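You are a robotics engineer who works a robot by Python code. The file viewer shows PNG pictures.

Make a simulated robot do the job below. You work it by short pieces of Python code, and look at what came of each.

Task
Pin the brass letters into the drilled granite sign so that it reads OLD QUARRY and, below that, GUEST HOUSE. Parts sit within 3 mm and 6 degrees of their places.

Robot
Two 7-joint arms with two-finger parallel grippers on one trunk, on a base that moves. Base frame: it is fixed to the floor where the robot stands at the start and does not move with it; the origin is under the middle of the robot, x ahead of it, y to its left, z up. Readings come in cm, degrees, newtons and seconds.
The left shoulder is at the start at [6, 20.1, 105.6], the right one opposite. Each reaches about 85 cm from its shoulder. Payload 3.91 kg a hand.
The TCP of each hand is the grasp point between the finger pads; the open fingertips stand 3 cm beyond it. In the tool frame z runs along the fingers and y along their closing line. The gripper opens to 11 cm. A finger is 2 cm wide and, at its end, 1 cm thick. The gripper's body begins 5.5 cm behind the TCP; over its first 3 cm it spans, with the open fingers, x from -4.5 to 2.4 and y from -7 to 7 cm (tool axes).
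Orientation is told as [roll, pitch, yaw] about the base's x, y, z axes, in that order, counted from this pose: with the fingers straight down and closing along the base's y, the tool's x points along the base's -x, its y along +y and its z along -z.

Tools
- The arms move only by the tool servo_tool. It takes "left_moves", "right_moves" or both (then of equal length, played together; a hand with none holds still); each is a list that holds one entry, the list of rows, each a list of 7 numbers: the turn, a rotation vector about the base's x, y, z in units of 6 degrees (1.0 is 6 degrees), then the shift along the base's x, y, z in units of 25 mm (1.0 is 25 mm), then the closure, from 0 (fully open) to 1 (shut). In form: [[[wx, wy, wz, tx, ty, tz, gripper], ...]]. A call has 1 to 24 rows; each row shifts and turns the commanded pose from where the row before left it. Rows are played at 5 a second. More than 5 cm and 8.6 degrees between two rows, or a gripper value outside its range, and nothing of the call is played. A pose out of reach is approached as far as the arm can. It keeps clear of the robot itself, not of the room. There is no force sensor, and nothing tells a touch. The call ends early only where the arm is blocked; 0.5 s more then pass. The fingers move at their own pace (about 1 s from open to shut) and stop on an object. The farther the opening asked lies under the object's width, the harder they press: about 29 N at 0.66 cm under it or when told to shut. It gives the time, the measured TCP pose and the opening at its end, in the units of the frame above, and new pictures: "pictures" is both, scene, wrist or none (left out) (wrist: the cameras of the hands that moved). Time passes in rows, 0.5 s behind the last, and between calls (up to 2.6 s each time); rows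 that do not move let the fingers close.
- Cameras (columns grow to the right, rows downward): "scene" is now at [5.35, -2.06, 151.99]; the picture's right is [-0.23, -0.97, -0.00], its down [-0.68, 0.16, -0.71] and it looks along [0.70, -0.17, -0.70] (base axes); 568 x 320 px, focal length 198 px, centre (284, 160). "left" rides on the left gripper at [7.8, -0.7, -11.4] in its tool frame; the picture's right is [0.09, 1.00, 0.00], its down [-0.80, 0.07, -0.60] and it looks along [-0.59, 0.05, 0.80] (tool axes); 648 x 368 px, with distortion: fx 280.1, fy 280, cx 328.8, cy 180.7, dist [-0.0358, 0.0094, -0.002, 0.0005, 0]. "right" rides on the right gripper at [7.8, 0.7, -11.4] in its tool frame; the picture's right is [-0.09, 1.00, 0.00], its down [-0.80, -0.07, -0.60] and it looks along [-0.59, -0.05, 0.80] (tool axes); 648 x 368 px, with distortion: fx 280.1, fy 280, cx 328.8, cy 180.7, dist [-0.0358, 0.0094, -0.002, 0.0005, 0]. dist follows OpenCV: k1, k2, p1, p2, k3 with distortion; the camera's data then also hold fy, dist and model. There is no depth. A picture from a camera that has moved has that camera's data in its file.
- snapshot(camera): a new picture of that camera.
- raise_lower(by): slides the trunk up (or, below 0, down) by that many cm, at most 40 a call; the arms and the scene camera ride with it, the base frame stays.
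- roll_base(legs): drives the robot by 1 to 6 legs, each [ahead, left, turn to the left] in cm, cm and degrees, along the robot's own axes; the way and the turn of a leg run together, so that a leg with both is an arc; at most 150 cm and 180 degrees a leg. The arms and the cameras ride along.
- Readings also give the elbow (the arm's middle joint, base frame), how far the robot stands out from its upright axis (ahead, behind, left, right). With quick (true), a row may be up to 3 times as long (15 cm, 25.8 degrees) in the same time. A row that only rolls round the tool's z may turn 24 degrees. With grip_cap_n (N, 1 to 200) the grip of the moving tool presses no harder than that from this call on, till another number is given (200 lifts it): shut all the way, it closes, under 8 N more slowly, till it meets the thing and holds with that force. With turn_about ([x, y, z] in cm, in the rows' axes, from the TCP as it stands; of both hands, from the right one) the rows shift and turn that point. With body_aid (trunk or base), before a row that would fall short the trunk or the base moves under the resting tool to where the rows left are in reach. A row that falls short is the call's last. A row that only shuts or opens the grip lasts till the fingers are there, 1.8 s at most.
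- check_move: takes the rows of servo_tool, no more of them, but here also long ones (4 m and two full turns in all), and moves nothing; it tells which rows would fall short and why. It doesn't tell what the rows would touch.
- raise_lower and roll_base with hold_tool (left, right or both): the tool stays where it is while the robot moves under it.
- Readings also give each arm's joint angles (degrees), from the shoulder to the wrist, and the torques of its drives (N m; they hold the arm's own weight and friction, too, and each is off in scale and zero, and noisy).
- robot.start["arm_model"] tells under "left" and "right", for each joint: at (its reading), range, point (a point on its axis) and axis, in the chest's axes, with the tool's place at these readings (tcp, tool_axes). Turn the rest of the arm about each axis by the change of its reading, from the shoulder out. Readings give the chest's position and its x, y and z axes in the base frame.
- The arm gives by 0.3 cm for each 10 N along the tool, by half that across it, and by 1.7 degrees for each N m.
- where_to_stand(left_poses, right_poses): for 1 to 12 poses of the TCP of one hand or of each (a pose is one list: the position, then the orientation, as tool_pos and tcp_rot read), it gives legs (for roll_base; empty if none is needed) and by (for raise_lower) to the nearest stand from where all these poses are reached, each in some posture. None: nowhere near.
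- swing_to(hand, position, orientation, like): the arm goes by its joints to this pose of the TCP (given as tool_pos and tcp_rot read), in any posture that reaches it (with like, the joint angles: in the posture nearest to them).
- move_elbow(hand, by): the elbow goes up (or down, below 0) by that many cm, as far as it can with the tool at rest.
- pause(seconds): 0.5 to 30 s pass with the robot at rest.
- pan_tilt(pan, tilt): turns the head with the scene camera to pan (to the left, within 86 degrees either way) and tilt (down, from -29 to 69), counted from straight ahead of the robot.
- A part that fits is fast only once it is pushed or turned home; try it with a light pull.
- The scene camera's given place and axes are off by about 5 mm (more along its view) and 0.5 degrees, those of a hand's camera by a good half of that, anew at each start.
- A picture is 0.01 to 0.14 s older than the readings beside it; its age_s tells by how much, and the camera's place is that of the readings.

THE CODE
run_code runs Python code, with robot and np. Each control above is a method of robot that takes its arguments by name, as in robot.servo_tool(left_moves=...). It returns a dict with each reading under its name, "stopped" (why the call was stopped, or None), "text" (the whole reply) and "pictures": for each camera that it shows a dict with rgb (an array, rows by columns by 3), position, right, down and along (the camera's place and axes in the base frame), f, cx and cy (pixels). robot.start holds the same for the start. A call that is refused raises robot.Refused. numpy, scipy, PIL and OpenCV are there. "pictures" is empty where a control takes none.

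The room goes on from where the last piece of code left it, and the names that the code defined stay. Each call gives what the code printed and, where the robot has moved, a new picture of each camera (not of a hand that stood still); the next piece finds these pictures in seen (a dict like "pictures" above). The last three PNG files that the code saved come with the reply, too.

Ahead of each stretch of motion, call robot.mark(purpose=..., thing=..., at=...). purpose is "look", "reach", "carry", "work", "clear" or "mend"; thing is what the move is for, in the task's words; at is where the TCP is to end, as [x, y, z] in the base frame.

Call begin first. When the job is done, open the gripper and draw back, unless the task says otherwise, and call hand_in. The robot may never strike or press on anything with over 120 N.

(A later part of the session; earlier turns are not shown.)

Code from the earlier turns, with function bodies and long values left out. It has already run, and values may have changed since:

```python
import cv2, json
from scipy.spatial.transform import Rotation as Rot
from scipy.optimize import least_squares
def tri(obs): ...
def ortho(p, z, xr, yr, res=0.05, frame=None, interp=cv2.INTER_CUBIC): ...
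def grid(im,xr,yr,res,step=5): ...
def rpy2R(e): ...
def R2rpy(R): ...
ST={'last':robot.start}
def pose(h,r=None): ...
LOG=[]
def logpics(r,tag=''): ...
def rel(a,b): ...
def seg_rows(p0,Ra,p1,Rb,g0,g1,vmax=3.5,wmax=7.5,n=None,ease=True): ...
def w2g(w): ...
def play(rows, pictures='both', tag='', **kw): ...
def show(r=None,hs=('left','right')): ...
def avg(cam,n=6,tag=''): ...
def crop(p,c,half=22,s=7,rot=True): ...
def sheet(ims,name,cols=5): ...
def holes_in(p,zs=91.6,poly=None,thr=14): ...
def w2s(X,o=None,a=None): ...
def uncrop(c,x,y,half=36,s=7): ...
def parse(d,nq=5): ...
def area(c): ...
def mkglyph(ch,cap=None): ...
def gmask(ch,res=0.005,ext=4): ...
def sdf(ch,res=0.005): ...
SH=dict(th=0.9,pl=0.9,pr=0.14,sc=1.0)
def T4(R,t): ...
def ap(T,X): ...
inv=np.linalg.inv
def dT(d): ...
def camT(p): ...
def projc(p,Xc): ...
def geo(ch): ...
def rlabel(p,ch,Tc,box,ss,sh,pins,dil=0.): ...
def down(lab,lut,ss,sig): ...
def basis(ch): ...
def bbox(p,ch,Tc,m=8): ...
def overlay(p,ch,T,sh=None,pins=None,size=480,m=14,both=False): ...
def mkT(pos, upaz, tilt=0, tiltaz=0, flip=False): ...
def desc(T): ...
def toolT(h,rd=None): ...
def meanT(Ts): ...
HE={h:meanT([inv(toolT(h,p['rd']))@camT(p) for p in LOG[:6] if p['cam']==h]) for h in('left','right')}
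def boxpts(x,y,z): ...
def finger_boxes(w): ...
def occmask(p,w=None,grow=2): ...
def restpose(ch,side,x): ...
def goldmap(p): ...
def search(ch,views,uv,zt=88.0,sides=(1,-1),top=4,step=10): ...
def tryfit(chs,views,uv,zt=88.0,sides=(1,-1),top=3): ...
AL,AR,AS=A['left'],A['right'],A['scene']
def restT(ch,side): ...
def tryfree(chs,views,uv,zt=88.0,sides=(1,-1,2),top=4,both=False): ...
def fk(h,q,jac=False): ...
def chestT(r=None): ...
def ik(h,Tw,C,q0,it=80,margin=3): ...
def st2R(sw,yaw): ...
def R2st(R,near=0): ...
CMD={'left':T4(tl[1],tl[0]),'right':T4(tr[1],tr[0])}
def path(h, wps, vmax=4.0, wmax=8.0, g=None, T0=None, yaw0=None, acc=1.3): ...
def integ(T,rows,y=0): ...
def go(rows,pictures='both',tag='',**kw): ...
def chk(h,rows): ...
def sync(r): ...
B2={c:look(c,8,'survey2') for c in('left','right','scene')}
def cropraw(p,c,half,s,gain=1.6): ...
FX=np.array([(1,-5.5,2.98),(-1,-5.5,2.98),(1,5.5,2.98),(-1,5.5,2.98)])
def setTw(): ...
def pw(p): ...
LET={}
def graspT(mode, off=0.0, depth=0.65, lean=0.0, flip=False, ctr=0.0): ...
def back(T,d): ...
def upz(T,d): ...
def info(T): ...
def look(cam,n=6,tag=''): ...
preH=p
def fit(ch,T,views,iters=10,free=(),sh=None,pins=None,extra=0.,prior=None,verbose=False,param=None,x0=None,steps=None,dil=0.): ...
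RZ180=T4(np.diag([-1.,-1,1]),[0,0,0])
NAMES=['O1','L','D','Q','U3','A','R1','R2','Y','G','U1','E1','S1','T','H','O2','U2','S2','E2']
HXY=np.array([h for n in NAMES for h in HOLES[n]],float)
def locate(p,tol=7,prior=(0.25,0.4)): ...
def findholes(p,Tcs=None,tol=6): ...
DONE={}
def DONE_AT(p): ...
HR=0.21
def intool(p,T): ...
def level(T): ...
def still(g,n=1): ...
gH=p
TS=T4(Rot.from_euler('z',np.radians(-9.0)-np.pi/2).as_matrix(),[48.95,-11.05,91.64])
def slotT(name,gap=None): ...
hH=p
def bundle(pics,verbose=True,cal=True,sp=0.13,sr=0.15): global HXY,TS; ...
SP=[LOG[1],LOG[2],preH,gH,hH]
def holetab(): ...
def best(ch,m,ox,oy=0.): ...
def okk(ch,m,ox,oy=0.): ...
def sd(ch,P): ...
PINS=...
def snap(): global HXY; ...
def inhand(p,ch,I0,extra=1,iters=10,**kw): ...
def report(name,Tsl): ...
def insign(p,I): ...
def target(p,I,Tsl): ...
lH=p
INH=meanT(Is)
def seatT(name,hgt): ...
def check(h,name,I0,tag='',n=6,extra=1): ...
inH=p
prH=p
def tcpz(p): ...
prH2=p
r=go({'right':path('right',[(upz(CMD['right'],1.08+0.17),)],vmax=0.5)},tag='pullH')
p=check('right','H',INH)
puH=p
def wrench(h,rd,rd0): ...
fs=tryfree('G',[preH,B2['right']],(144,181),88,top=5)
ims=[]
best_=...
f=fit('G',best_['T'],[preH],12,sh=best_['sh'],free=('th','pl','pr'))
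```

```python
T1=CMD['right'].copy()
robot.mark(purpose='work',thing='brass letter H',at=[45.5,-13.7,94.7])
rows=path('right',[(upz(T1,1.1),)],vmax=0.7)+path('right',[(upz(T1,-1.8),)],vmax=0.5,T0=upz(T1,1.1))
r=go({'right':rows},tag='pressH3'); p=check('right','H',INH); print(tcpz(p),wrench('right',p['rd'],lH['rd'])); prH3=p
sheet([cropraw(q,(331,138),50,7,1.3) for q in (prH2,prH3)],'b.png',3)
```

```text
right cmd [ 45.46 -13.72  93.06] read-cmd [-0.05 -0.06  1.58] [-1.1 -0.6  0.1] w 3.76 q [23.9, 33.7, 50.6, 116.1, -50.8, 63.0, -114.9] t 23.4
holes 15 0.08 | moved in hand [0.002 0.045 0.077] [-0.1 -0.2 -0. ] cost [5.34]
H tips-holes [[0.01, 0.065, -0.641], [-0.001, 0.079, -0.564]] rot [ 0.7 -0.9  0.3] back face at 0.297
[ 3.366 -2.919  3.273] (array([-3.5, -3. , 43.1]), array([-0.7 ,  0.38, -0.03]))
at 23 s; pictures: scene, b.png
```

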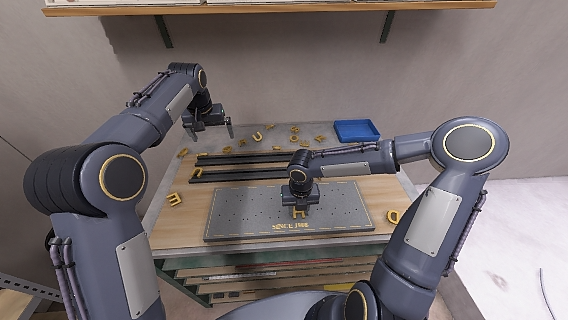

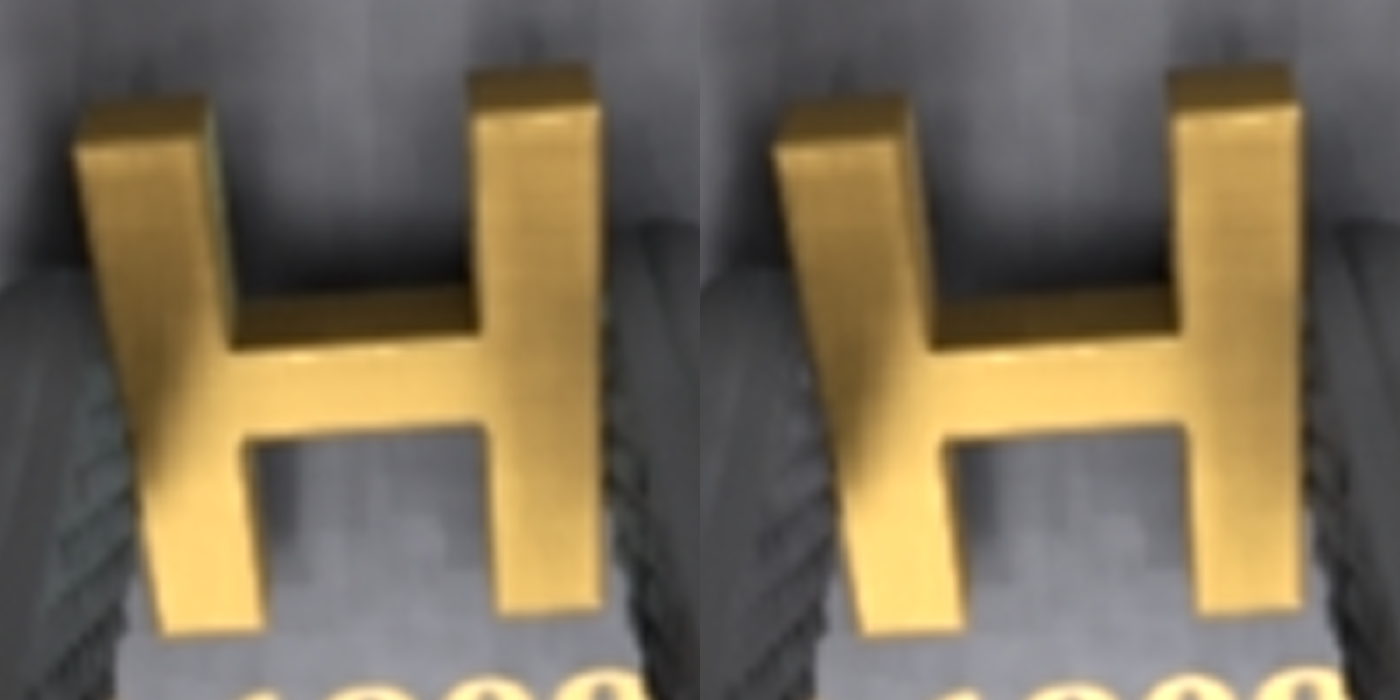

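```python
r=go({'right':path('right',[(upz(T1,-0.171+0.07),)],vmax=0.5)},tag='pullH2'); p=check('right','H',INH); print(tcpz(p),wrench('right',p['rd'],lH['rd'])); puH2=p
```

```text
right cmd [ 45.46 -13.72  94.76] read-cmd [ 0.01 -0.09  0.02] [-0.2  0.3  0.1] w 3.76 q [24.7, 33.3, 51.2, 115.9, -49.2, 63.2, -116.1] t 24.9
holes 15 0.065 | moved in hand [-0.001  0.044  0.07 ] [-0.2 -0.3  0. ] cost [5.19]
H tips-holes [[0.002, 0.066, -0.479], [-0.01, 0.082, -0.471]] rot [-0.3 -0.4  0.3] back face at 0.425
[ 3.401 -2.847  3.409] (array([ 2.7,  0.2, -3.6]), array([-0.57,  0.49, -0.06]))
at 25 s; pictures: scene
```

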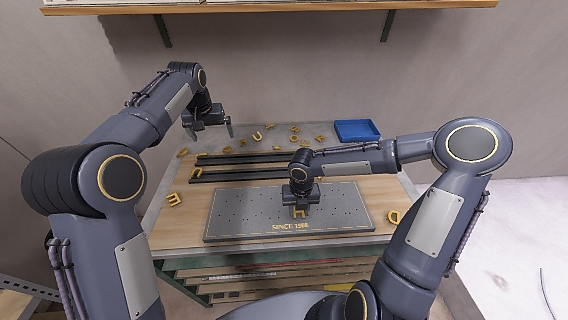

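```python
SH.update(th=0.88,pl=1.07,pr=0.15); FACE=1.0; TIP=2.0
def seatT(name,hgt=0.):
    ch=name[0]; k=NAMES.index(name); c=HXY[2*k:2*k+2].mean(0)-PINS[ch].mean(0)
    return T4(np.eye(3),[c[0],c[1],FACE+hgt])
def report(name,Tsl):
    ch=name[0]; k=NAMES.index(name); tips=ap(Tsl,np.c_[PINS[ch],[-TIP]*2]); e=tips-np.c_[HXY[2*k:2*k+2],[0,0]]
    print(name,'tips-holes',np.round(e,2).tolist(),'rot',np.round(Rot.from_matrix(Tsl[:3,:3]).as_rotvec(degrees=True),1),'above seat %.3f'%(Tsl[2,3]-FACE))
    return e
def refit(nm,views,T=None,extra=2,iters=12,**kw):
    f=fit(nm[0],LET[nm] if T is None else T,views,iters,extra=extra,**kw); print(nm,desc(f['T']),f['cost']); return f
LET['U1']=refit('U1',[AR])['T']
Gl=graspT(0,off=0.3,depth=0.6,flip=True); Tg=level(LET['U1'])@Gl; print(info(Tg))
Ts=upz(T1,-0.171-0.35)
robot.mark(purpose='work',thing='brass letter H',at=list(np.round(Ts[:3,3],1)))
r=go({'right':path('right',[(Ts,)],vmax=0.4)},pictures='none')
robot.mark(purpose='clear',thing='brass letter H',at=list(np.round(upz(T1,0)[:3,3],1)))
r=go({'right':path('right',[(upz(T1,-0.2),)],vmax=0.4)+still(w2g(5.0))},pictures='none')
DONE['H']=len(LOG)
rows=path('right',[(upz(CMD['right'],4.5),),(upz(Tg,5),113,w2g(6.5))]); print(len(rows),chk('right',rows))
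robot.mark(purpose='reach',thing='brass letter U',at=list(np.round(Tg[:3,3],1)))
r=go({'right':rows},tag='preU1')
p=look('right',6,'preU1'); pre=p
f=refit('U1',[p],extra=3,free=('dil',)); LET['U1']=f['T']
sheet([overlay(p,'U',f['T'],size=600,both=True)],'a.png')
```

```text
U1 pos [ 61.56 -27.45  91.09] upaz 113.0 tilt 0.5 toward -105 [4.1]
[ 61.44 -27.17  93.49] swing [0. 0.] yaw 113.0
right cmd [ 45.46 -13.72  94.34] read-cmd [-0.24 -0.04  0.36] [-0.2  0.2  0.1] w 3.76 q [24.6, 33.4, 51.0, 116.1, -49.6, 62.9, -115.8] t 25.6
right cmd [ 45.46 -13.72  94.66] read-cmd [ 0.07 -0.11  0.11] [-0.2  0.5  0.2] w 4.97 q [24.6, 33.4, 51.0, 115.9, -49.3, 63.1, -116.1] t 26.9
12 every row is in reach
right cmd [ 61.44 -27.17  98.49] read-cmd [0.   0.06 0.17] [ 0.2 -0.  -0.3] w 6.46 q [24.2, 39.6, 35.9, 78.1, -43.5, 75.3, -93.2] t 29.6
U1 pos [ 61.53 -27.39  91.18] upaz 112.4 tilt 0.1 toward 80 [3.68]
at 30 s; pictures: scene, right, a.png
```

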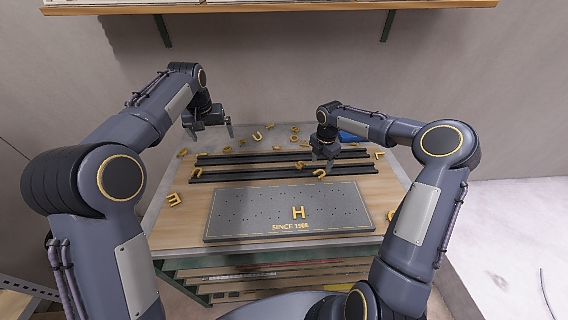

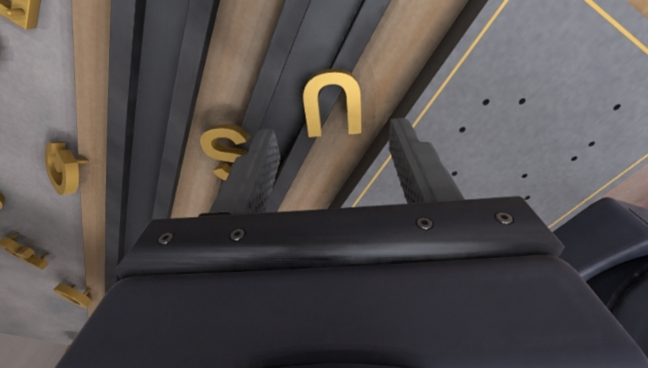

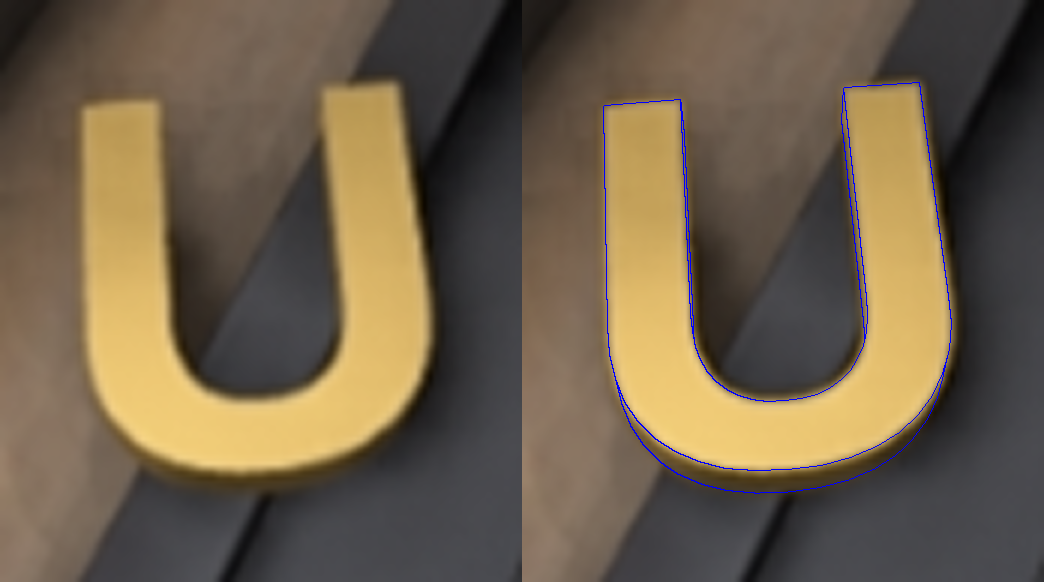

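```python
HELD={}
def grasp(h,nm,p,Gl,T=None,wopen=None,vmax=2.0):
    T=LET[nm] if T is None else T
    Tg=p['cmd']@intool(p,T)@Gl; print('grasp',info(Tg))
    wp=[(Tg,None,None if wopen is None else w2g(wopen))]
    lat=(inv(Tg)@CMD[h])[:3,3]
    if np.hypot(lat[0],lat[1])>0.5 and lat[2]<-3: wp=[(back(Tg,2.0),None,wp[0][2])]+wp
    r=go({h:path(h,wp,vmax=vmax)+still(1.0)},tag='grasp'+nm)
    q=look(h,6,'grasp'+nm); I,f=inhand(q,nm[0],inv(Gl),extra=3,iters=12); d=Gl@I
    print('in hand off plan',np.round(d[:3,3],2),np.round(Rot.from_matrix(d[:3,:3]).as_rotvec(degrees=True),1),f['cost'])
    HELD[h]=dict(nm=nm,I=I,Is=[I],Gl=Gl); q['f']=f; return q
def carry(h,slot,yaw,via=None,gap=0.7,lift=5,thing=None,zc=None):
    H=HELD[h]; Th=TS@seatT(slot,TIP-FACE+gap)@inv(H['I']); print('hover',info(Th))
    wp=(via if via is not None else [(upz(CMD[h],lift),)])+[(upz(Th,1.8),yaw),(Th,yaw)]
    rows=path(h,wp); t=chk(h,rows); print(len(rows),t)
    if not t.startswith('every'): return None
    robot.mark(purpose='carry',thing='brass letter '+slot[0],at=[float(x) for x in np.round(Th[:3,3]-[0,0,1+gap],1)])
    r=go({h:rows},tag='hover'+slot); H['slot']=slot
    return hovercheck(h)
def hovercheck(h):
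    H=HELD[h]; slot=H['slot']
    q=look(h,8,'hover'+slot); locate(q); I,f=inhand(q,slot[0],H['I'],extra=1.5); d=inv(H['I'])@I
    print('holes',len(q['hs']),round(q.get('hrms',-1),3),'| moved in hand',np.round(d[:3,3],2),np.round(Rot.from_matrix(d[:3,:3]).as_rotvec(degrees=True),1),f['cost'])
    H['Is'].append(I); H['I']=I; q['f']=f; H['p']=q
    print('I',np.round(I[:3,3],2),np.round(Rot.from_matrix((H['Gl']@I)[:3,:3]).as_rotvec(degrees=True),1))
    if 'Tcs' in q: report(slot,insign(q,I)); print('sign',desc(q['Tw']@q['Tcs'])); SP.append(q)
    return q
def insert(h,over=0.45,I=None):
    H=HELD[h]; slot=H['slot']; q=H['p']; I=H['I'] if I is None else I
    Ta=target(q,I,seatT(slot,TIP-FACE+0.3)); Tb=target(q,I,seatT(slot,-over)); H['Tseat']=target(q,I,seatT(slot,0))
    robot.mark(purpose='work',thing='brass letter '+slot[0],at=[float(x) for x in np.round(H['Tseat'][:3,3],1)])
    rows=path(h,[(Ta,)],vmax=0.5)+path(h,[(Tb,)],vmax=0.4,T0=Ta)
    r=go({h:rows},tag='press'+slot); p=look(h,6,'press'+slot); locate(p); I2,f=inhand(p,slot[0],I,extra=1.5); d=inv(I)@I2; p['f']=f
    print('holes',len(p['hs']),round(p['hrms'],3),'| moved in hand',np.round(d[:3,3],2),np.round(Rot.from_matrix(d[:3,:3]).as_rotvec(degrees=True),1),f['cost'])
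    report(slot,insign(p,I)); report(slot,insign(p,I2)); print('force',wrench(h,p['rd'],q['rd'])[0],'tcp',tcpz(p)); H['pp']=p
    return p
def ov(ps,name='a.png',size=480,m=25): sheet([overlay(p,p['f']['ch'],p['f']['T'],size=size,both=True,m=m) for p in ps if p is not None],name,2)
g=grasp('right','U1',pre,Gl,T=level(LET['U1']),wopen=5.7)
q=carry('right','U2',-9); ov([g,q])
```

```text
grasp [ 61.37 -27.07  93.44] swing [-0.2  0.1] yaw 112.7
right cmd [ 61.37 -27.07  93.44] read-cmd [-0.06 -0.03  0.15] [-0.1  0.3 -0.1] w 3.87 q [25.6, 43.6, 34.8, 81.2, -47.1, 69.8, -90.7] t 31.8
in hand off plan [ 0.02  0.04 -0.03] [-0.2 -0.7 -0.2] [4.15]
hover [ 44.3  -23.63  96.58] swing [ 0.6 -0.2] yaw -8.9
20 every row is in reach
right cmd [ 44.3  -23.63  96.58] read-cmd [-0.17 -0.06  0.11] [ 0.1 -0.  -0.2] w 3.87 q [14.7, 13.5, 17.8, 118.6, -29.9, 53.2, 30.8] t 36.2
holes 10 0.065 | moved in hand [-0.01  0.01 -0.02] [-0.1 -0.1  0.5] [3.62]
I [ 0.25 -0.02  2.45] [-0.2 -0.8  0.3]
U2 tips-holes [[0.08, -0.1, 0.82], [0.09, -0.09, 0.84]] rot [-0.2 -0.2  0.3] above seat 1.826
sign pos [ 48.99 -10.94  91.51] upaz -9.0 tilt 0.1 toward -68
Traceback (most recent call last):
  File "code36", line 38, in ov
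    def ov(ps,name='a.png',size=480,m=25): sheet([overlay(p,p['f']['ch'],p['f']['T'],size=size,both=True,m=m) for p in ps if p is not None],name,2)
                                                  ~~~~~~~^^^^^^^^^^^^^^^^^^^^^^^^^^^^^^^^^^^^^^^^^^^^^^^^^^^^
  File "code10", line 133, in overlay
    Tc=inv(p.get('Tw',camT(p)))@T; box=bbox(p,ch,Tc,m)
                                       ~~~~^^^^^^^^^^^
  File "code10", line 63, in bbox
    uv=projc(p,ap(Tc,X)); h,w=p['rgb'].shape[:2]
  File "code10", line 15, in projc
    return np.c_[p['f']*(x*k+2*d[2]*x*y+d[3]*(r2+2*x*x))+p['cx'],p.get('fy',p['f'])*(y*k+d[2]*(r2+2*y*y)+2*d[3]*x*y)+p['cy']]
                 ~~~~~~^^~~~~~~~~~~~~~~~~~~~~~~~~~~~~~~~
TypeError: unsupported operand type(s) for *: 'dict' and 'float'
at 36 s; pictures: scene, right
```

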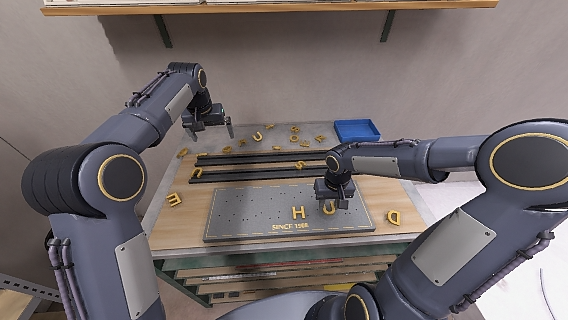

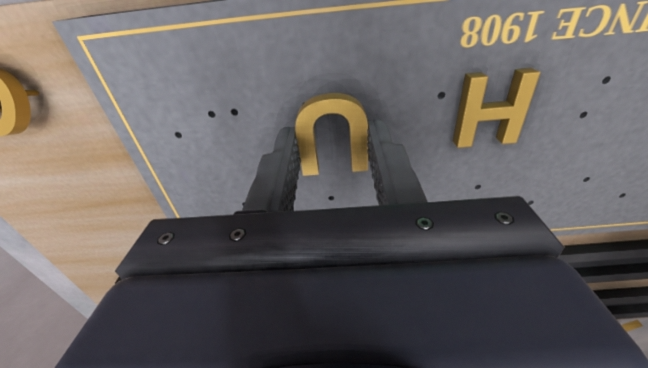

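```python
for p in LOG:
    if isinstance(p['f'],dict): p['fit']=p['f']; p['f']=280.1
def check(h,name,I0,tag='',n=6,extra=1):
    p=look(h,n,tag); locate(p); I,f=inhand(p,name[0],I0,extra=extra); d=inv(I0)@I
    print('holes',len(p['hs']),round(p['hrms'],3),'| moved in hand',np.round(d[:3,3],3),np.round(Rot.from_matrix(d[:3,:3]).as_rotvec(degrees=True),1),'cost',f['cost'])
    report(name,insign(p,I0)); report(name,insign(p,I)); p['I']=I; p['fit']=f
    return p
def grasp(h,nm,p,Gl,T=None,wopen=None,vmax=2.0):
    T=LET[nm] if T is None else T
    Tg=p['cmd']@intool(p,T)@Gl; print('grasp',info(Tg))
    wp=[(Tg,None,None if wopen is None else w2g(wopen))]
    lat=(inv(Tg)@CMD[h])[:3,3]
    if np.hypot(lat[0],lat[1])>0.5 and lat[2]<-3: wp=[(back(Tg,2.0),None,wp[0][2])]+wp
    r=go({h:path(h,wp,vmax=vmax)+still(1.0)},tag='grasp'+nm)
    q=look(h,6,'grasp'+nm); I,f=inhand(q,nm[0],inv(Gl),extra=3,iters=12); d=Gl@I
    print('in hand off plan',np.round(d[:3,3],2),np.round(Rot.from_matrix(d[:3,:3]).as_rotvec(degrees=True),1),f['cost'])
    HELD[h]=dict(nm=nm,I=I,Is=[I],Gl=Gl); q['fit']=f; return q
def hovercheck(h):
    H=HELD[h]; slot=H['slot']
    q=look(h,8,'hover'+slot); locate(q); I,f=inhand(q,slot[0],H['I'],extra=1.5); d=inv(H['I'])@I
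    print('holes',len(q['hs']),round(q.get('hrms',-1),3),'| moved in hand',np.round(d[:3,3],2),np.round(Rot.from_matrix(d[:3,:3]).as_rotvec(degrees=True),1),f['cost'])
    H['Is'].append(I); H['I']=I; q['fit']=f; H['p']=q
    print('I',np.round(I[:3,3],2),np.round(Rot.from_matrix((H['Gl']@I)[:3,:3]).as_rotvec(degrees=True),1))
    if 'Tcs' in q: report(slot,insign(q,I)); print('sign',desc(q['Tw']@q['Tcs'])); SP.append(q)
    return q
def insert(h,over=0.45,I=None):
    H=HELD[h]; slot=H['slot']; q=H['p']; I=H['I'] if I is None else I
    Ta=target(q,I,seatT(slot,TIP-FACE+0.3)); Tb=target(q,I,seatT(slot,-over)); H['Tseat']=target(q,I,seatT(slot,0))
    robot.mark(purpose='work',thing='brass letter '+slot[0],at=[float(x) for x in np.round(H['Tseat'][:3,3],1)])
    rows=path(h,[(Ta,)],vmax=0.5)+path(h,[(Tb,)],vmax=0.4,T0=Ta)
    r=go({h:rows},tag='press'+slot); p=check(h,slot,I,'press'+slot,extra=1.5)
    print('force',wrench(h,p['rd'],q['rd'])[0],'tcp',tcpz(p)); H['pp']=p
    return p
def ov(ps,name='a.png',size=480,m=25): sheet([overlay(p,p['fit']['ch'],p['fit']['T'],size=size,both=True,m=m) for p in ps if p is not None],name,2)
def signview(p): return dict(p,Tw=inv(p['Tcs']))
def placed(slot,ps,free=('dil',),extra=1.5):
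    vs=[signview(p) for p in ps]; f=fit(slot[0],seatT(slot),vs,10,extra=extra,free=free); d=inv(seatT(slot))@f['T']
    print('placed',slot,np.round(d[:3,3],3),np.round(Rot.from_matrix(d[:3,:3]).as_rotvec(degrees=True),1),f['cost'],f['sh']['th']); return f
f=placed('H',[q],free=('dil','th'))
sheet([overlay(p,'U',p['fit']['T'],size=480,both=True,m=25) for p in (g,q)]+[overlay(signview(q),'H',f['T'],f['sh'],size=480,both=True)],'a.png',2)
```

```text
placed H [-0.029  0.034 -0.143] [0.  0.2 0.3] [2.66] 0.7922
at 36 s; pictures: a.png
```

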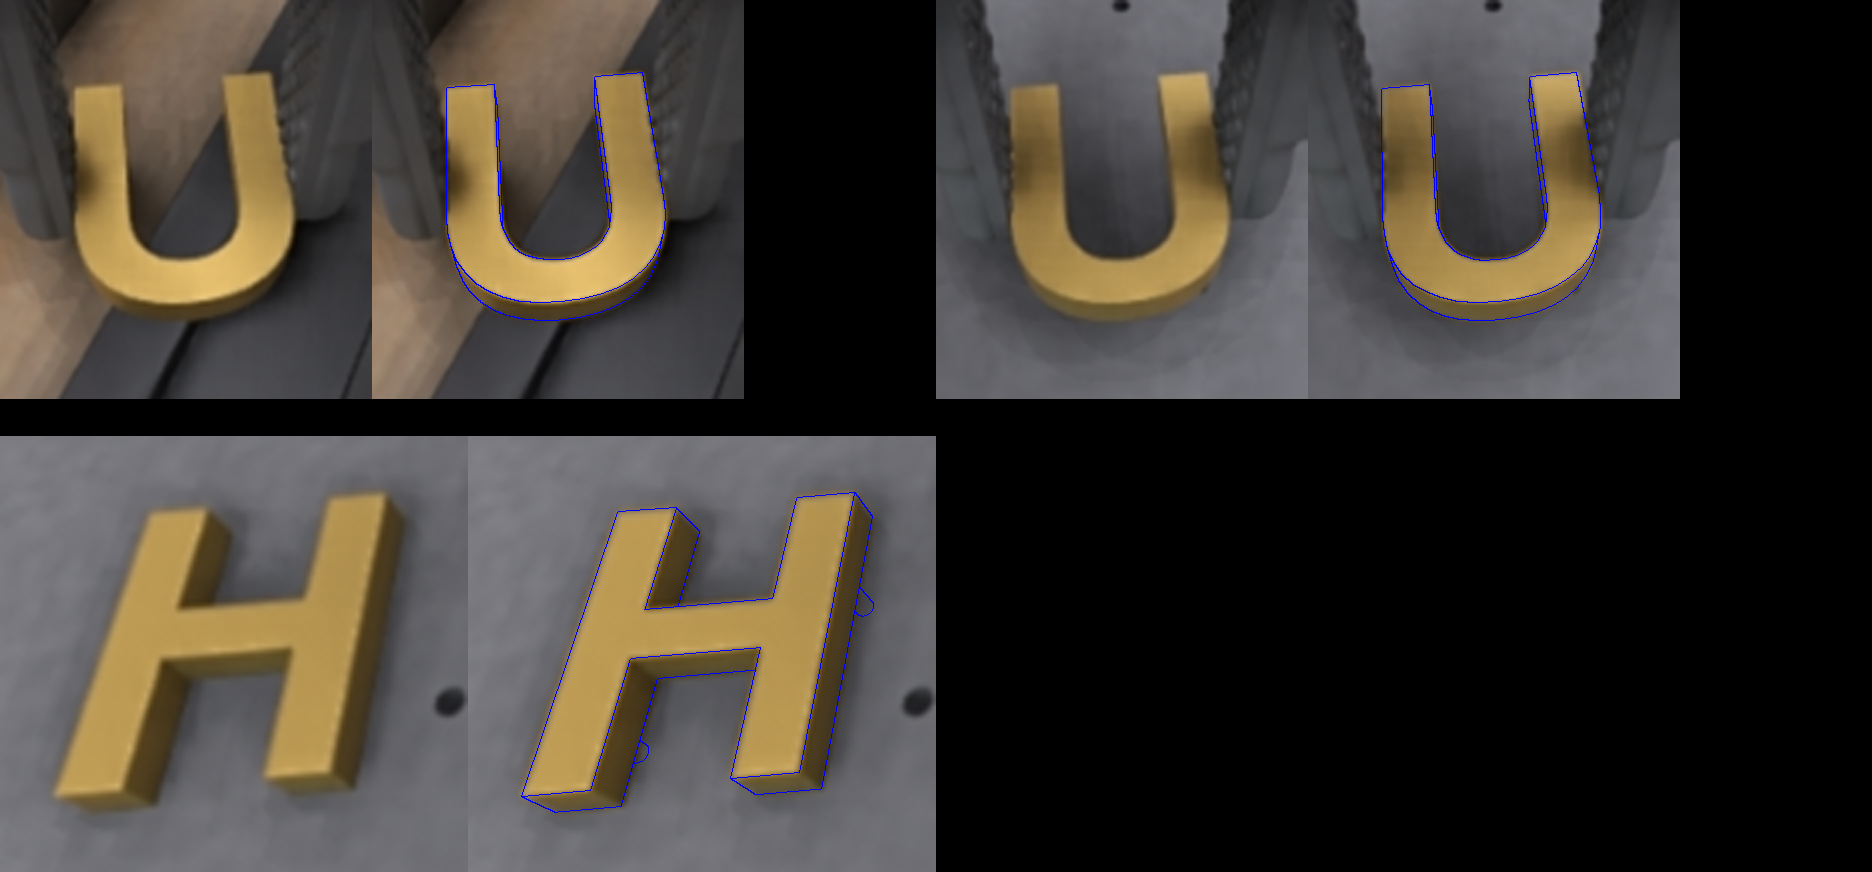

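```python
print(preH['rd']['right_width'],pre['rd']['right_width'],wrench('right',gH['rd'],preH['rd']),wrench('right',g['rd'],pre['rd']))
sheet([cropraw(pre,(270,145),25,12,2),cropraw(pre,(398,133),25,12,2),cropraw(preH,(270,145),25,12,2),cropraw(preH,(398,133),25,12,2),cropraw(q,(290,140),25,12,2),cropraw(q,(378,133),25,12,2)],'a.png',2)
for w in (6.5,3.87):
    uv=projc(pre,ap(inv(HE['right']),FX*[0.95,w/11,1])); print(w,np.round(uv,1).tolist())
```

```text
6.5 6.46 (array([-0.6, -2.2,  2.5]), array([ 0.18, -0.23, -0.01])) (array([ 4.8, -1.3, -1.5]), array([0.25, 0.88, 0.05]))
6.5 [[273.7, 128.3], [280.1, 156.9], [389.9, 118.9], [388.6, 148.8]]
3.87 [[296.8, 126.4], [301.7, 155.3], [366.0, 120.8], [366.3, 150.4]]
at 36 s; pictures: a.png
```

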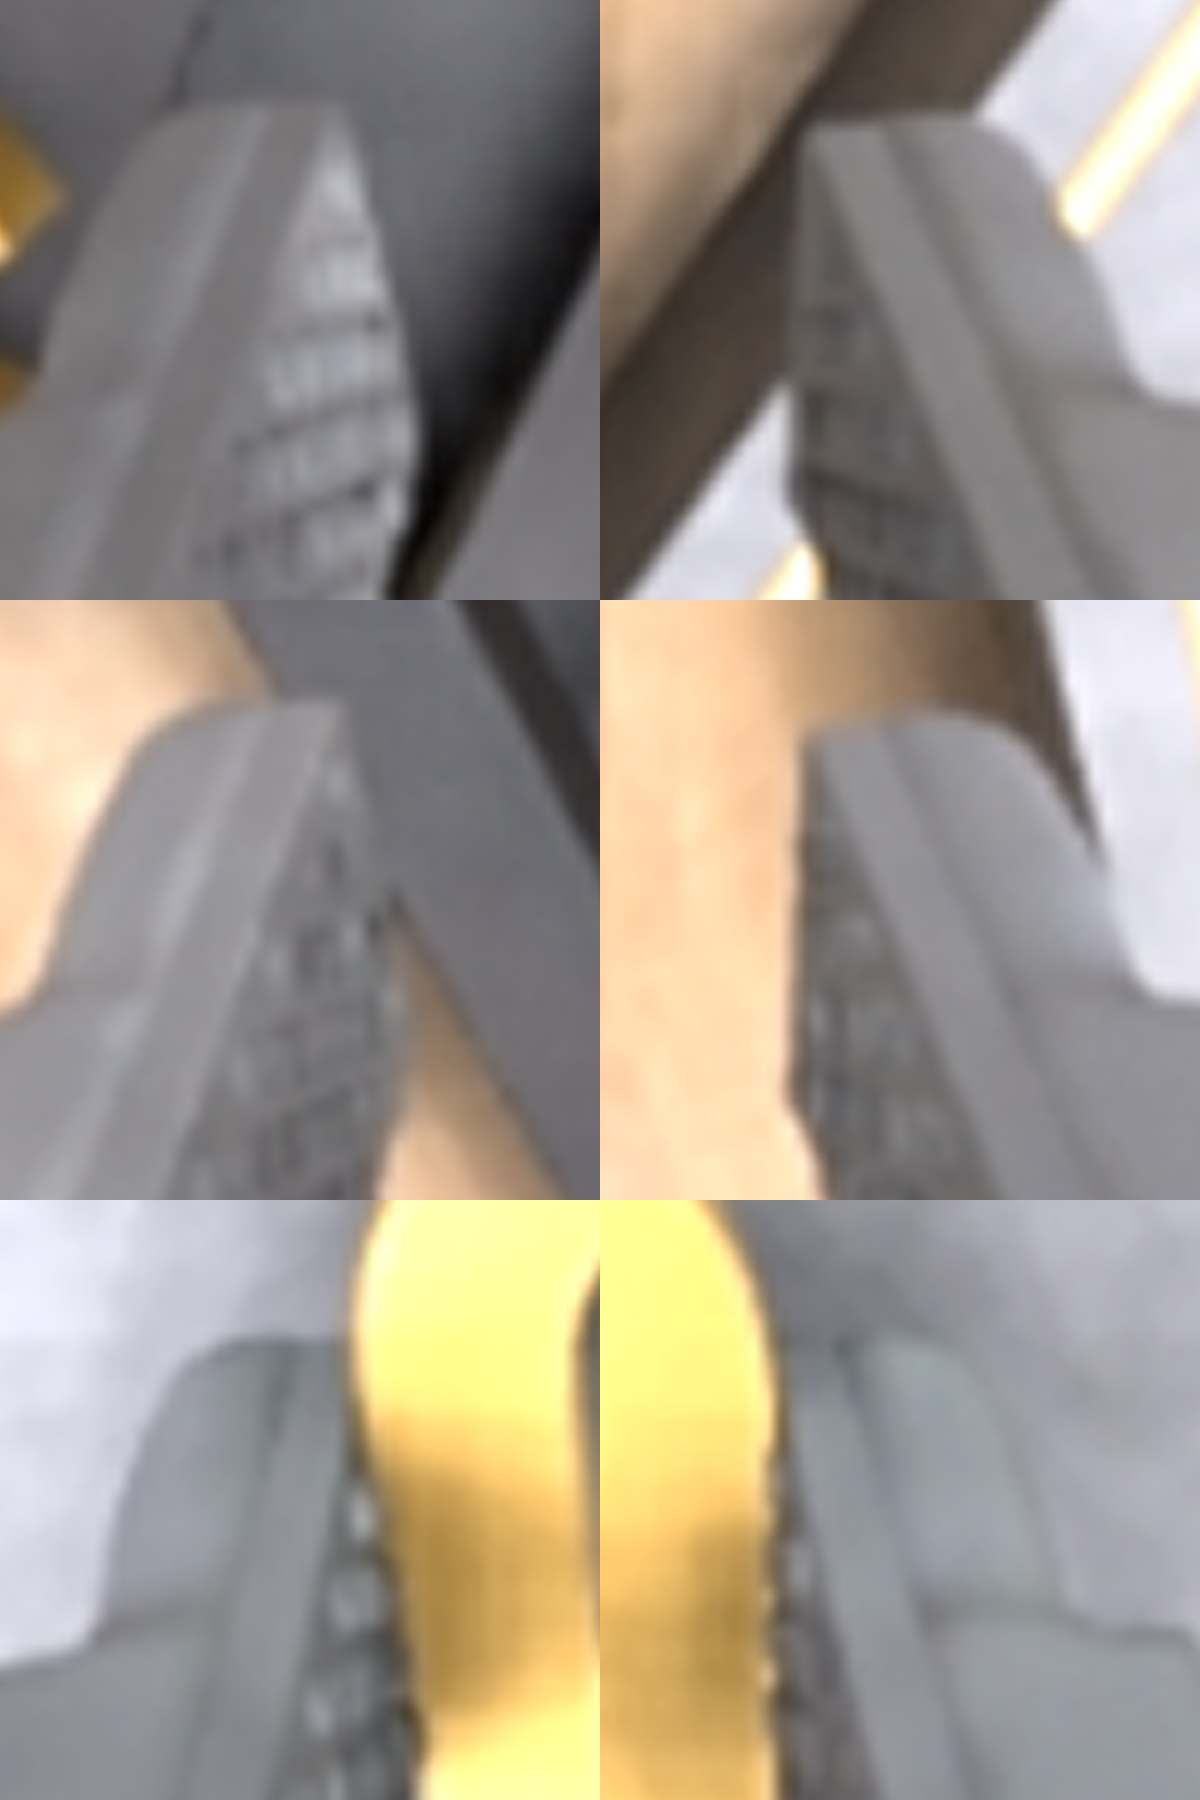

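```python
SH.update(th=0.82,pl=1.0); TIP=1.9
I,f=inhand(q,'U',HELD['right']['I']); print(np.round(I[:3,3],3),f['cost'])
p=insert('right',over=0.8,I=I); ov([p])
f=placed('H',[p],free=('dil','th')); f=placed('H',[q,p],free=('dil','th'))
```

```text
[ 0.271 -0.016  2.408] [3.54]
right cmd [ 44.4  -23.57  93.92] read-cmd [-0.01 -0.18  0.79] [-0.1  0.2 -0.1] w 3.87 q [14.6, 16.3, 16.5, 119.7, -32.7, 49.4, 32.9] t 38.4
holes 7 0.05 | moved in hand [ 0.     0.014 -0.028] [-0.1  0.1  0.1] cost [3.64]
U2 tips-holes [[0.04, 0.03, -1.03], [0.04, 0.04, -1.01]] rot [-0.1 -0.3  0.2] above seat -0.124
U2 tips-holes [[0.03, 0.04, -1.06], [0.04, 0.05, -1.04]] rot [-0.2 -0.1  0.2] above seat -0.151
force [ 1.1 -2.3 15.2] tcp [13.241 -2.606  3.286]
placed H [-0.066  0.062 -0.196] [-0.   0.4  0.2] [2.64] 0.8107
placed H [-0.055  0.055 -0.184] [-0.1  0.3  0.2] [2.67 2.68] 0.801
at 38 s; pictures: scene, right, a.png
```

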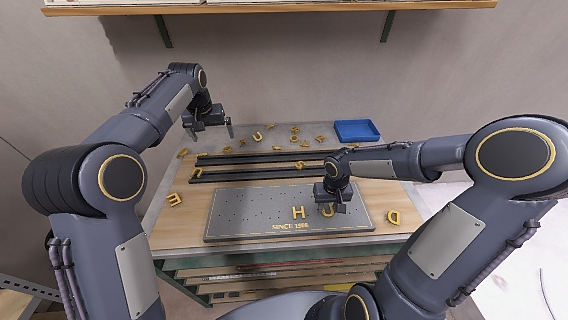

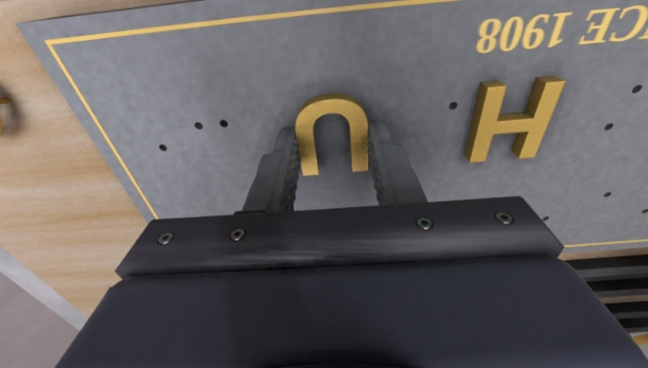

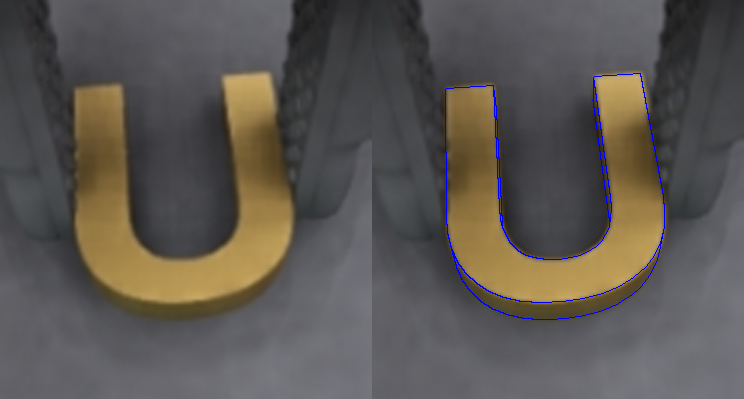

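```python
SH.update(th=0.8,pl=1.0); FACE=0.8; TIP=1.8; TIPZ=3.28
def graspT(mode,off=0.,depth=0.6,lean=0.,flip=False,ctr=0.):
    a=np.radians(mode+(180 if flip else 0)); y=np.array([np.cos(a),np.sin(a),0]); z=np.array([0,0,-1.]); x=np.cross(y,z)
    a0=np.radians(mode); c=ctr*np.array([np.cos(a0),np.sin(a0),0])+off*np.array([-np.sin(a0),np.cos(a0),0])
    R=Rot.from_rotvec(np.array([np.cos(a0),np.sin(a0),0])*lean,degrees=True).as_matrix()@np.c_[x,y,z]
    tip=c+[0,0,-depth+abs(np.sin(np.radians(lean)))*1.0]
    return T4(R,tip-TIPZ*R[:,2])
def release(h,relax,dw=0.9):
    H=HELD[h]; w=ST['last'][h+'_width']
    robot.mark(purpose='clear',thing='brass letter '+H['slot'][0],at=[float(x) for x in np.round(CMD[h][:3,3]+[0,0,4],1)])
    rows=(path(h,[(upz(CMD[h],relax),)],vmax=0.5) if abs(relax)>0.02 else [])+still(w2g(w+dw))
    r=go({h:rows},pictures='none'); DONE[H['slot']]=len(LOG)
def approach(h,nm,Tg,yaw,wopen,via=None,d=5,lift=4.5,**kw):
    wp=(via if via is not None else [(upz(CMD[h],lift),)])+[(back(Tg,d),yaw,w2g(wopen))]
    rows=path(h,wp,**kw); t=chk(h,rows); print(len(rows),t)
    if not t.startswith('every'): return None
    robot.mark(purpose='reach',thing='brass letter '+nm[0],at=[float(x) for x in np.round(Tg[:3,3],1)])
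    r=go({h:rows},tag='pre'+nm); return look(h,6,'pre'+nm)
def prefit(nm,p,both=False,extra=4,**kw):
    fs=[refit(nm,[p],extra=extra,iters=14,free=('dil',),**kw)]
    if both: fs.append(refit(nm,[p],T=fs[0]['T']@RZ180,extra=1.5,iters=10,free=('dil',)))
    f=min(fs,key=lambda f:f['cost'][0]); LET[nm]=f['T']; p['fit']=f; return f
release('right',0.7)
for T in (LET['S1'],LET['S1']@RZ180): f=refit('S1',[AR],T=T)
LET['S1']=refit('S1',[AR])['T']
Gl=graspT(90); Tg=LET['S1']@Gl; print(info(Tg))
pre=approach('right','S1',Tg,26,6.6); prefit('S1',pre,both=True); ov([pre],size=600)
```

```text
right cmd [ 44.4  -23.57  94.62] read-cmd [-0.03 -0.23  0.14] [-0.   0.  -0.1] w 4.75 q [14.8, 15.8, 16.5, 120.0, -32.3, 49.1, 32.5] t 39.9
S1 pos [ 68.03 -21.09  91.31] upaz 115.9 tilt 8.0 toward -4 [3.59]
S1 pos [ 68.3  -20.9   91.12] upaz -66.7 tilt 6.1 toward -4 [6.38]
S1 pos [ 68.03 -21.09  91.31] upaz 115.9 tilt 8.0 toward -4 [3.59]
[ 68.4  -21.12  93.96] swing [0.6 8. ] yaw 26.1
10 every row is in reach
right cmd [ 69.1  -21.17  98.92] read-cmd [-0.04  0.01  0.09] [-0.2  0.  -0.2] w 6.55 q [4.5, 57.0, 21.9, 44.2, -35.9, 92.9, -12.9] t 42.5
S1 pos [ 68.07 -21.14  91.19] upaz 116.4 tilt 9.9 toward -4 [3.39]
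S1 pos [ 68.22 -20.98  91.04] upaz -66.8 tilt 8.5 toward 31 [9.04]
at 42 s; pictures: scene, right, a.png
```

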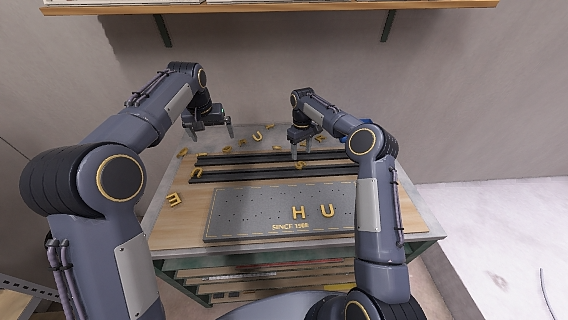

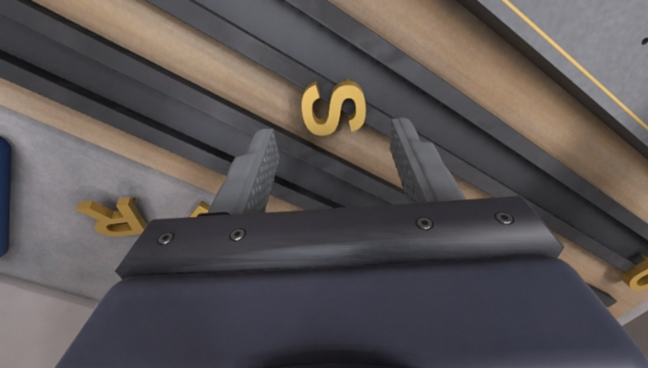

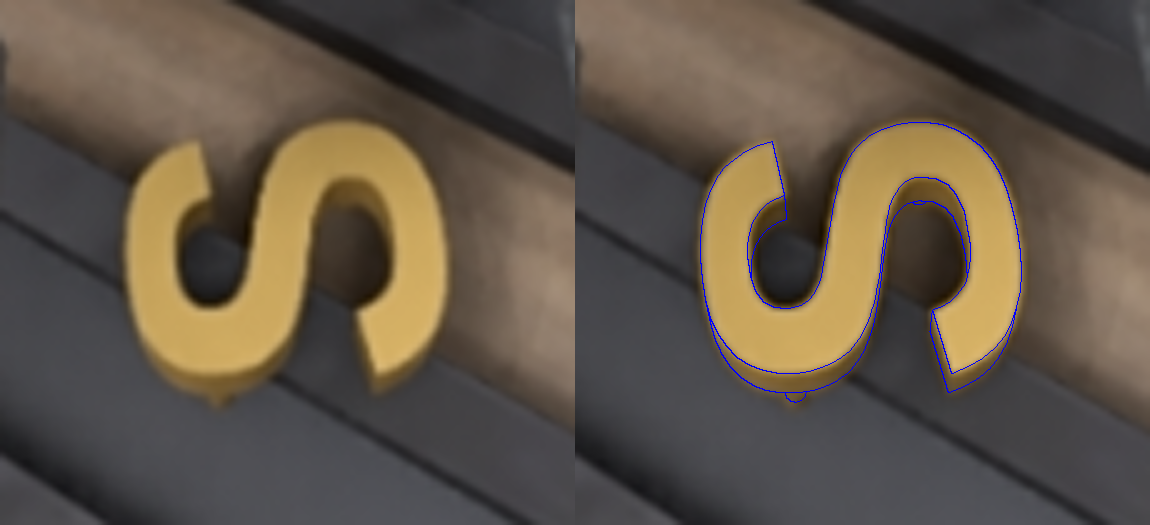

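```python
g=grasp('right','S1',pre,Gl,wopen=6.2)
q=carry('right','S2',-99); ov([g,q])
```

```text
grasp [ 68.72 -20.9   93.57] swing [0.7 9.8] yaw 26.9
right cmd [ 68.72 -20.9   93.57] read-cmd [-0.19  0.    0.25] [ 0.1 -0.1 -0.4] w 4.54 q [6.8, 60.3, 22.8, 47.8, -37.2, 88.4, -11.9] t 45.1
in hand off plan [-0.1  -0.01  0.08] [0.6 0.7 0.3] [3.92]
hover [ 43.38 -28.12  96.55] swing [-0.7  0.8] yaw -99.3
21 every row is in reach
right cmd [ 43.38 -28.12  96.55] read-cmd [-0.17 -0.07  0.3 ] [-0.1  0.1 -0. ] w 4.54 q [5.6, 10.6, -0.5, 118.4, -26.5, 52.6, 110.0] t 49.7
holes 5 0.052 | moved in hand [ 0.03 -0.01 -0.07] [-0.3 -0.5  0.1] [3.2]
I [ 0.07 -0.02  2.67] [0.3 0.3 0.3]
S2 tips-holes [[0.08, -0.04, 0.85], [0.09, -0.04, 0.9]] rot [-0.5 -0.5  0.1] above seat 1.872
sign pos [ 48.89 -10.92  91.47] upaz -9.3 tilt 0.1 toward 133
at 50 s; pictures: scene, right, a.png
```

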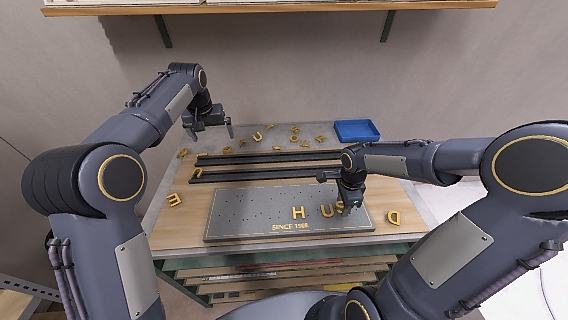

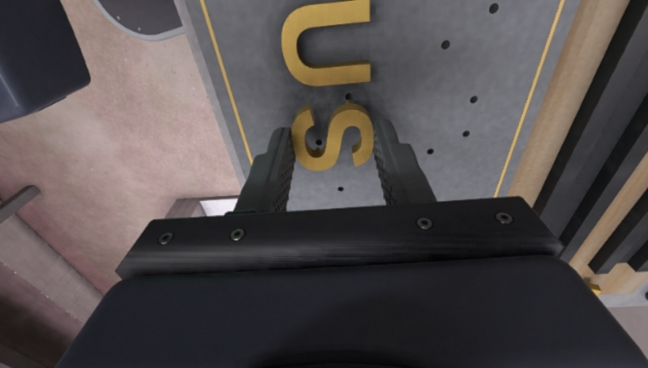

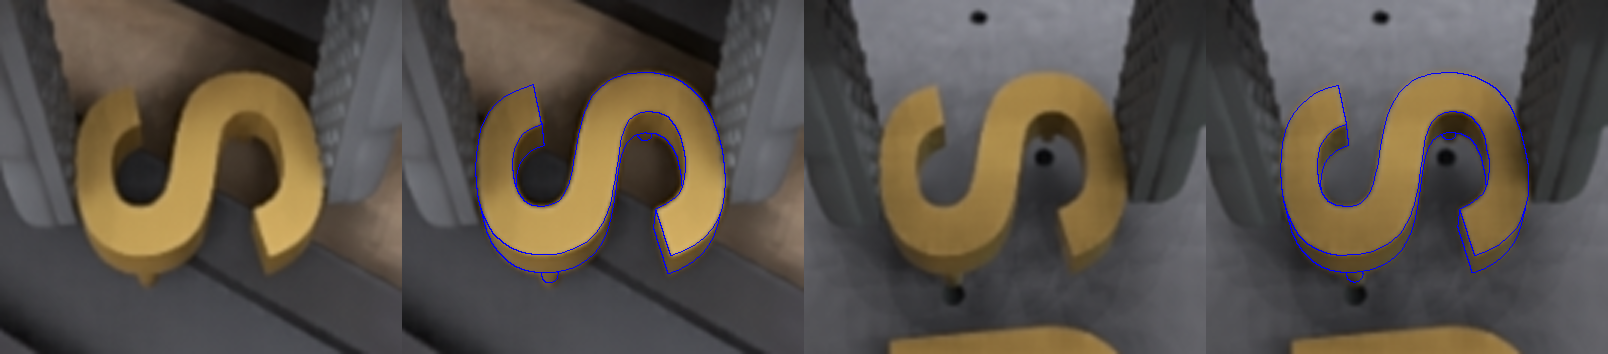

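```python
def findholes(p,Tcs=None,tol=6):
    Tcs=inv(p['Tw'])@TS if Tcs is None else Tcs
    X=np.c_[HXY,np.zeros(len(HXY))]; Xc=ap(Tcs,X); uv=projc(p,Xc); I=np.asarray(p['rgb'],np.float32); g=I.mean(2); H,W=g.shape
    gs=cv2.GaussianBlur(g,(0,0),1.0); gold=(I[...,1]-I[...,2])/(I[...,1]+12); out={}
    gsd=gs+200*cv2.dilate((gold>0.16).astype(np.uint8),np.ones((3,3),np.uint8)).astype(np.float32)+200*p['occ']
    for k in range(len(X)):
        if Xc[k,2]<3 or np.hypot(*Xc[k,:2])>1.5*Xc[k,2] or NAMES[k//2] in DONE_AT(p): continue
        Jm=(projc(p,ap(Tcs,X[k]+np.array([[.01,0,0],[0,.01,0]])))-uv[k]).T/.01; sv=np.linalg.svd(Jm)[1]; rad=sv[0]*HR; m=int(rad+4)
        u,v=np.round(uv[k]).astype(int)
        if u<m or v<m or u>=W-m or v>=H-m: continue
        t=int(min(tol,max(2,0.6*sv[1]))); y0,x0=max(0,v-t),max(0,u-t); w=gsd[y0:v+t+1,x0:u+t+1]
        if tol>2: j=np.unravel_index(w.argmin(),w.shape); v,u=y0+j[0],x0+j[1]
        if u<m or v<m or u>=W-m or v>=H-m: continue
        sl=np.s_[v-m:v+m+1,u-m:u+m+1]; yy,xx=np.mgrid[v-m:v+m+1,u-m:u+m+1]; Ji=inv(Jm)
        rr=np.hypot(Ji[0,0]*(xx-u)+Ji[0,1]*(yy-v),Ji[1,0]*(xx-u)+Ji[1,1]*(yy-v)); use=(rr<HR+3.6/sv[1])&(np.hypot(xx-u,yy-v)<=m+.5); core=rr<HR+1.0/sv[1]
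        bad=p['occ'][sl]|(gold[sl]>0.13)
        if bad[core].mean()>0.15 or bad[use].mean()>0.35: continue
        use&=~bad; G=g[sl]
        if use.sum()<25: continue
        def mod(a):
            dx,dy=xx-a[0],yy-a[1]; ex,ey=Ji[0,0]*dx+Ji[0,1]*dy,Ji[1,0]*dx+Ji[1,1]*dy; r=np.hypot(ex,ey)+1e-9
            gr=np.hypot(Ji[0,0]*ex+Ji[1,0]*ey,Ji[0,1]*ex+Ji[1,1]*ey)/r+1e-9; s=(r-a[2])/gr
            return (a[3]+a[5]*dx+a[6]*dy)*(1-a[4]*cv2.GaussianBlur(1/(1+np.exp(np.clip(s*4.5,-30,30))),(7,7),0.75))
        s=least_squares(lambda a:np.r_[(mod(a)-G)[use],(a[2]-HR)*200],[u+.01,v+.01,HR,np.percentile(G[use],70),0.8,0,0],loss='soft_l1',f_scale=3,max_nfev=25); a=s.x; rms=np.sqrt(np.mean(s.fun**2))
        if a[4]<0.45 or rms>0.085*a[3] or abs(a[2]-HR)>0.06 or np.hypot(a[0]-u,a[1]-v)>3.5: continue
        out[k]=(a[0],a[1],a[2],a[4],rms,rad)
    return out
def holeerr(p):
    ks=sorted(p['hs']); e=projc(p,ap(p['Tcs'],np.c_[HXY[ks],np.zeros(len(ks))]))-np.array([p['hs'][k][:2] for k in ks])
    return {NAMES[k//2]+'.%d'%(k%2):np.round(x,2).tolist() for k,x in zip(ks,e)}
locate(q); print(holeerr(q)); report('S2',insign(q,HELD['right']['I']))
p=insert('right',over=0.7); ov([p]); placed('U2',[q])
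```

```text
{'R2.0': [-0.09, -0.11], 'R2.1': [0.03, 0.08], 'Y.0': [0.06, -0.09], 'Y.1': [-0.11, 0.04], 'S2.0': [0.21, 0.08], 'E2.1': [-0.08, 0.0]}
S2 tips-holes [[0.09, -0.02, 0.81], [0.09, -0.02, 0.88]] rot [-0.6 -0.8 -0. ] above seat 1.844
right cmd [ 43.36 -28.08  94.01] read-cmd [-0.15 -0.12  0.98] [-0.4 -0.1 -0.2] w 4.56 q [6.2, 12.7, -1.3, 119.8, -27.4, 48.1, 110.5] t 52.1
holes 4 0.033 | moved in hand [0.051 0.008 0.933] [-0.3  0.6 -0.1] cost [2.92]
S2 tips-holes [[-0.1, 0.07, -0.93], [-0.09, 0.08, -0.95]] rot [ 0.7 -0.1  0.1] above seat 0.057
S2 tips-holes [[-0.07, 0.06, 0.01], [-0.07, 0.06, -0.03]] rot [0.3 0.5 0. ] above seat 0.991
force [-0.6 -3.  22.1] tcp [17.674 -2.84   3.523]
placed U2 [0.054 0.06  0.016] [-1.  -0.8 -0.1] [2.47] 0.8
at 52 s; pictures: scene, right, a.png
```

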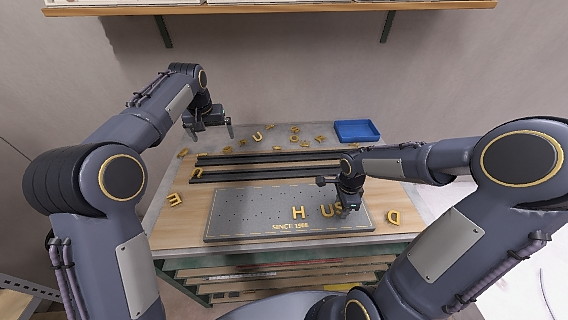

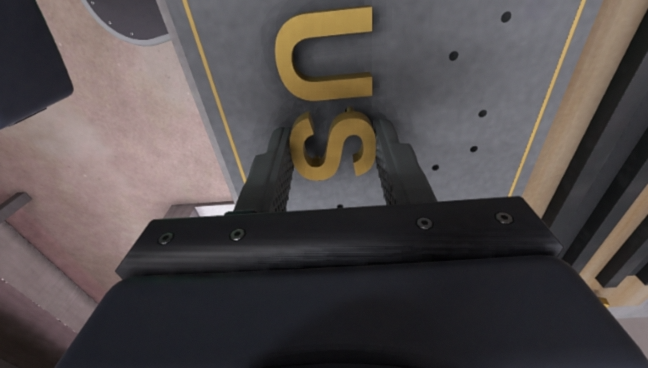

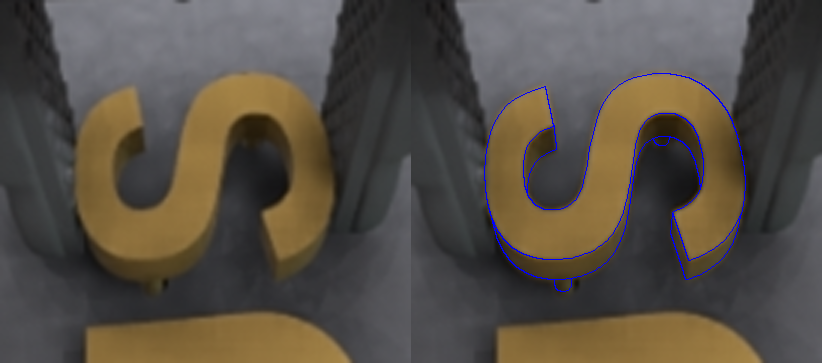

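```python
H=HELD['right']; H['I']=p['I']
Ta=target(q,H['I'],seatT('S2',1.0+0.15)); print(info(CMD['right']),'->',info(Ta))
robot.mark(purpose='mend',thing='brass letter S',at=[float(x) for x in np.round(Ta[:3,3],1)])
r=go({'right':path('right',[(Ta,)],vmax=0.5)},tag='lowS'); q2=hovercheck('right'); print(holeerr(q2),tcpz(q2))
sheet([cropraw(q2,(333,135),50,9,1.6),cropraw(p,(333,135),50,9,1.6)],'a.png',2)
```

```text
[ 43.36 -28.08  94.01] swing [-0.   0.1] yaw -99.3 -> [ 43.35 -28.01  94.93] swing [-0.7 -0.1] yaw -99.2
right cmd [ 43.35 -28.01  94.93] read-cmd [ 0.02 -0.12  0.16] [-0.3 -0.1 -0.2] w 4.53 q [5.7, 12.2, -1.4, 120.2, -28.1, 48.2, 111.3] t 53.3
holes 4 0.027 | moved in hand [-0.01 -0.    0.03] [ 0.2  0.3 -0. ] [2.85]
I [ 0.02 -0.02  1.7 ] [0.2 1.1 0.2]
S2 tips-holes [[-0.03, 0.06, 0.16], [-0.03, 0.06, 0.12]] rot [0.8 0.3 0. ] above seat 1.142
sign pos [ 48.95 -11.02  91.4 ] upaz -9.1 tilt 0.3 toward -12
{'R1.1': [0.0, 0.03], 'R2.0': [-0.03, -0.04], 'R2.1': [0.04, 0.03], 'Y.0': [-0.0, -0.02]} [17.694 -2.865  3.644]
at 53 s; pictures: scene, a.png
```

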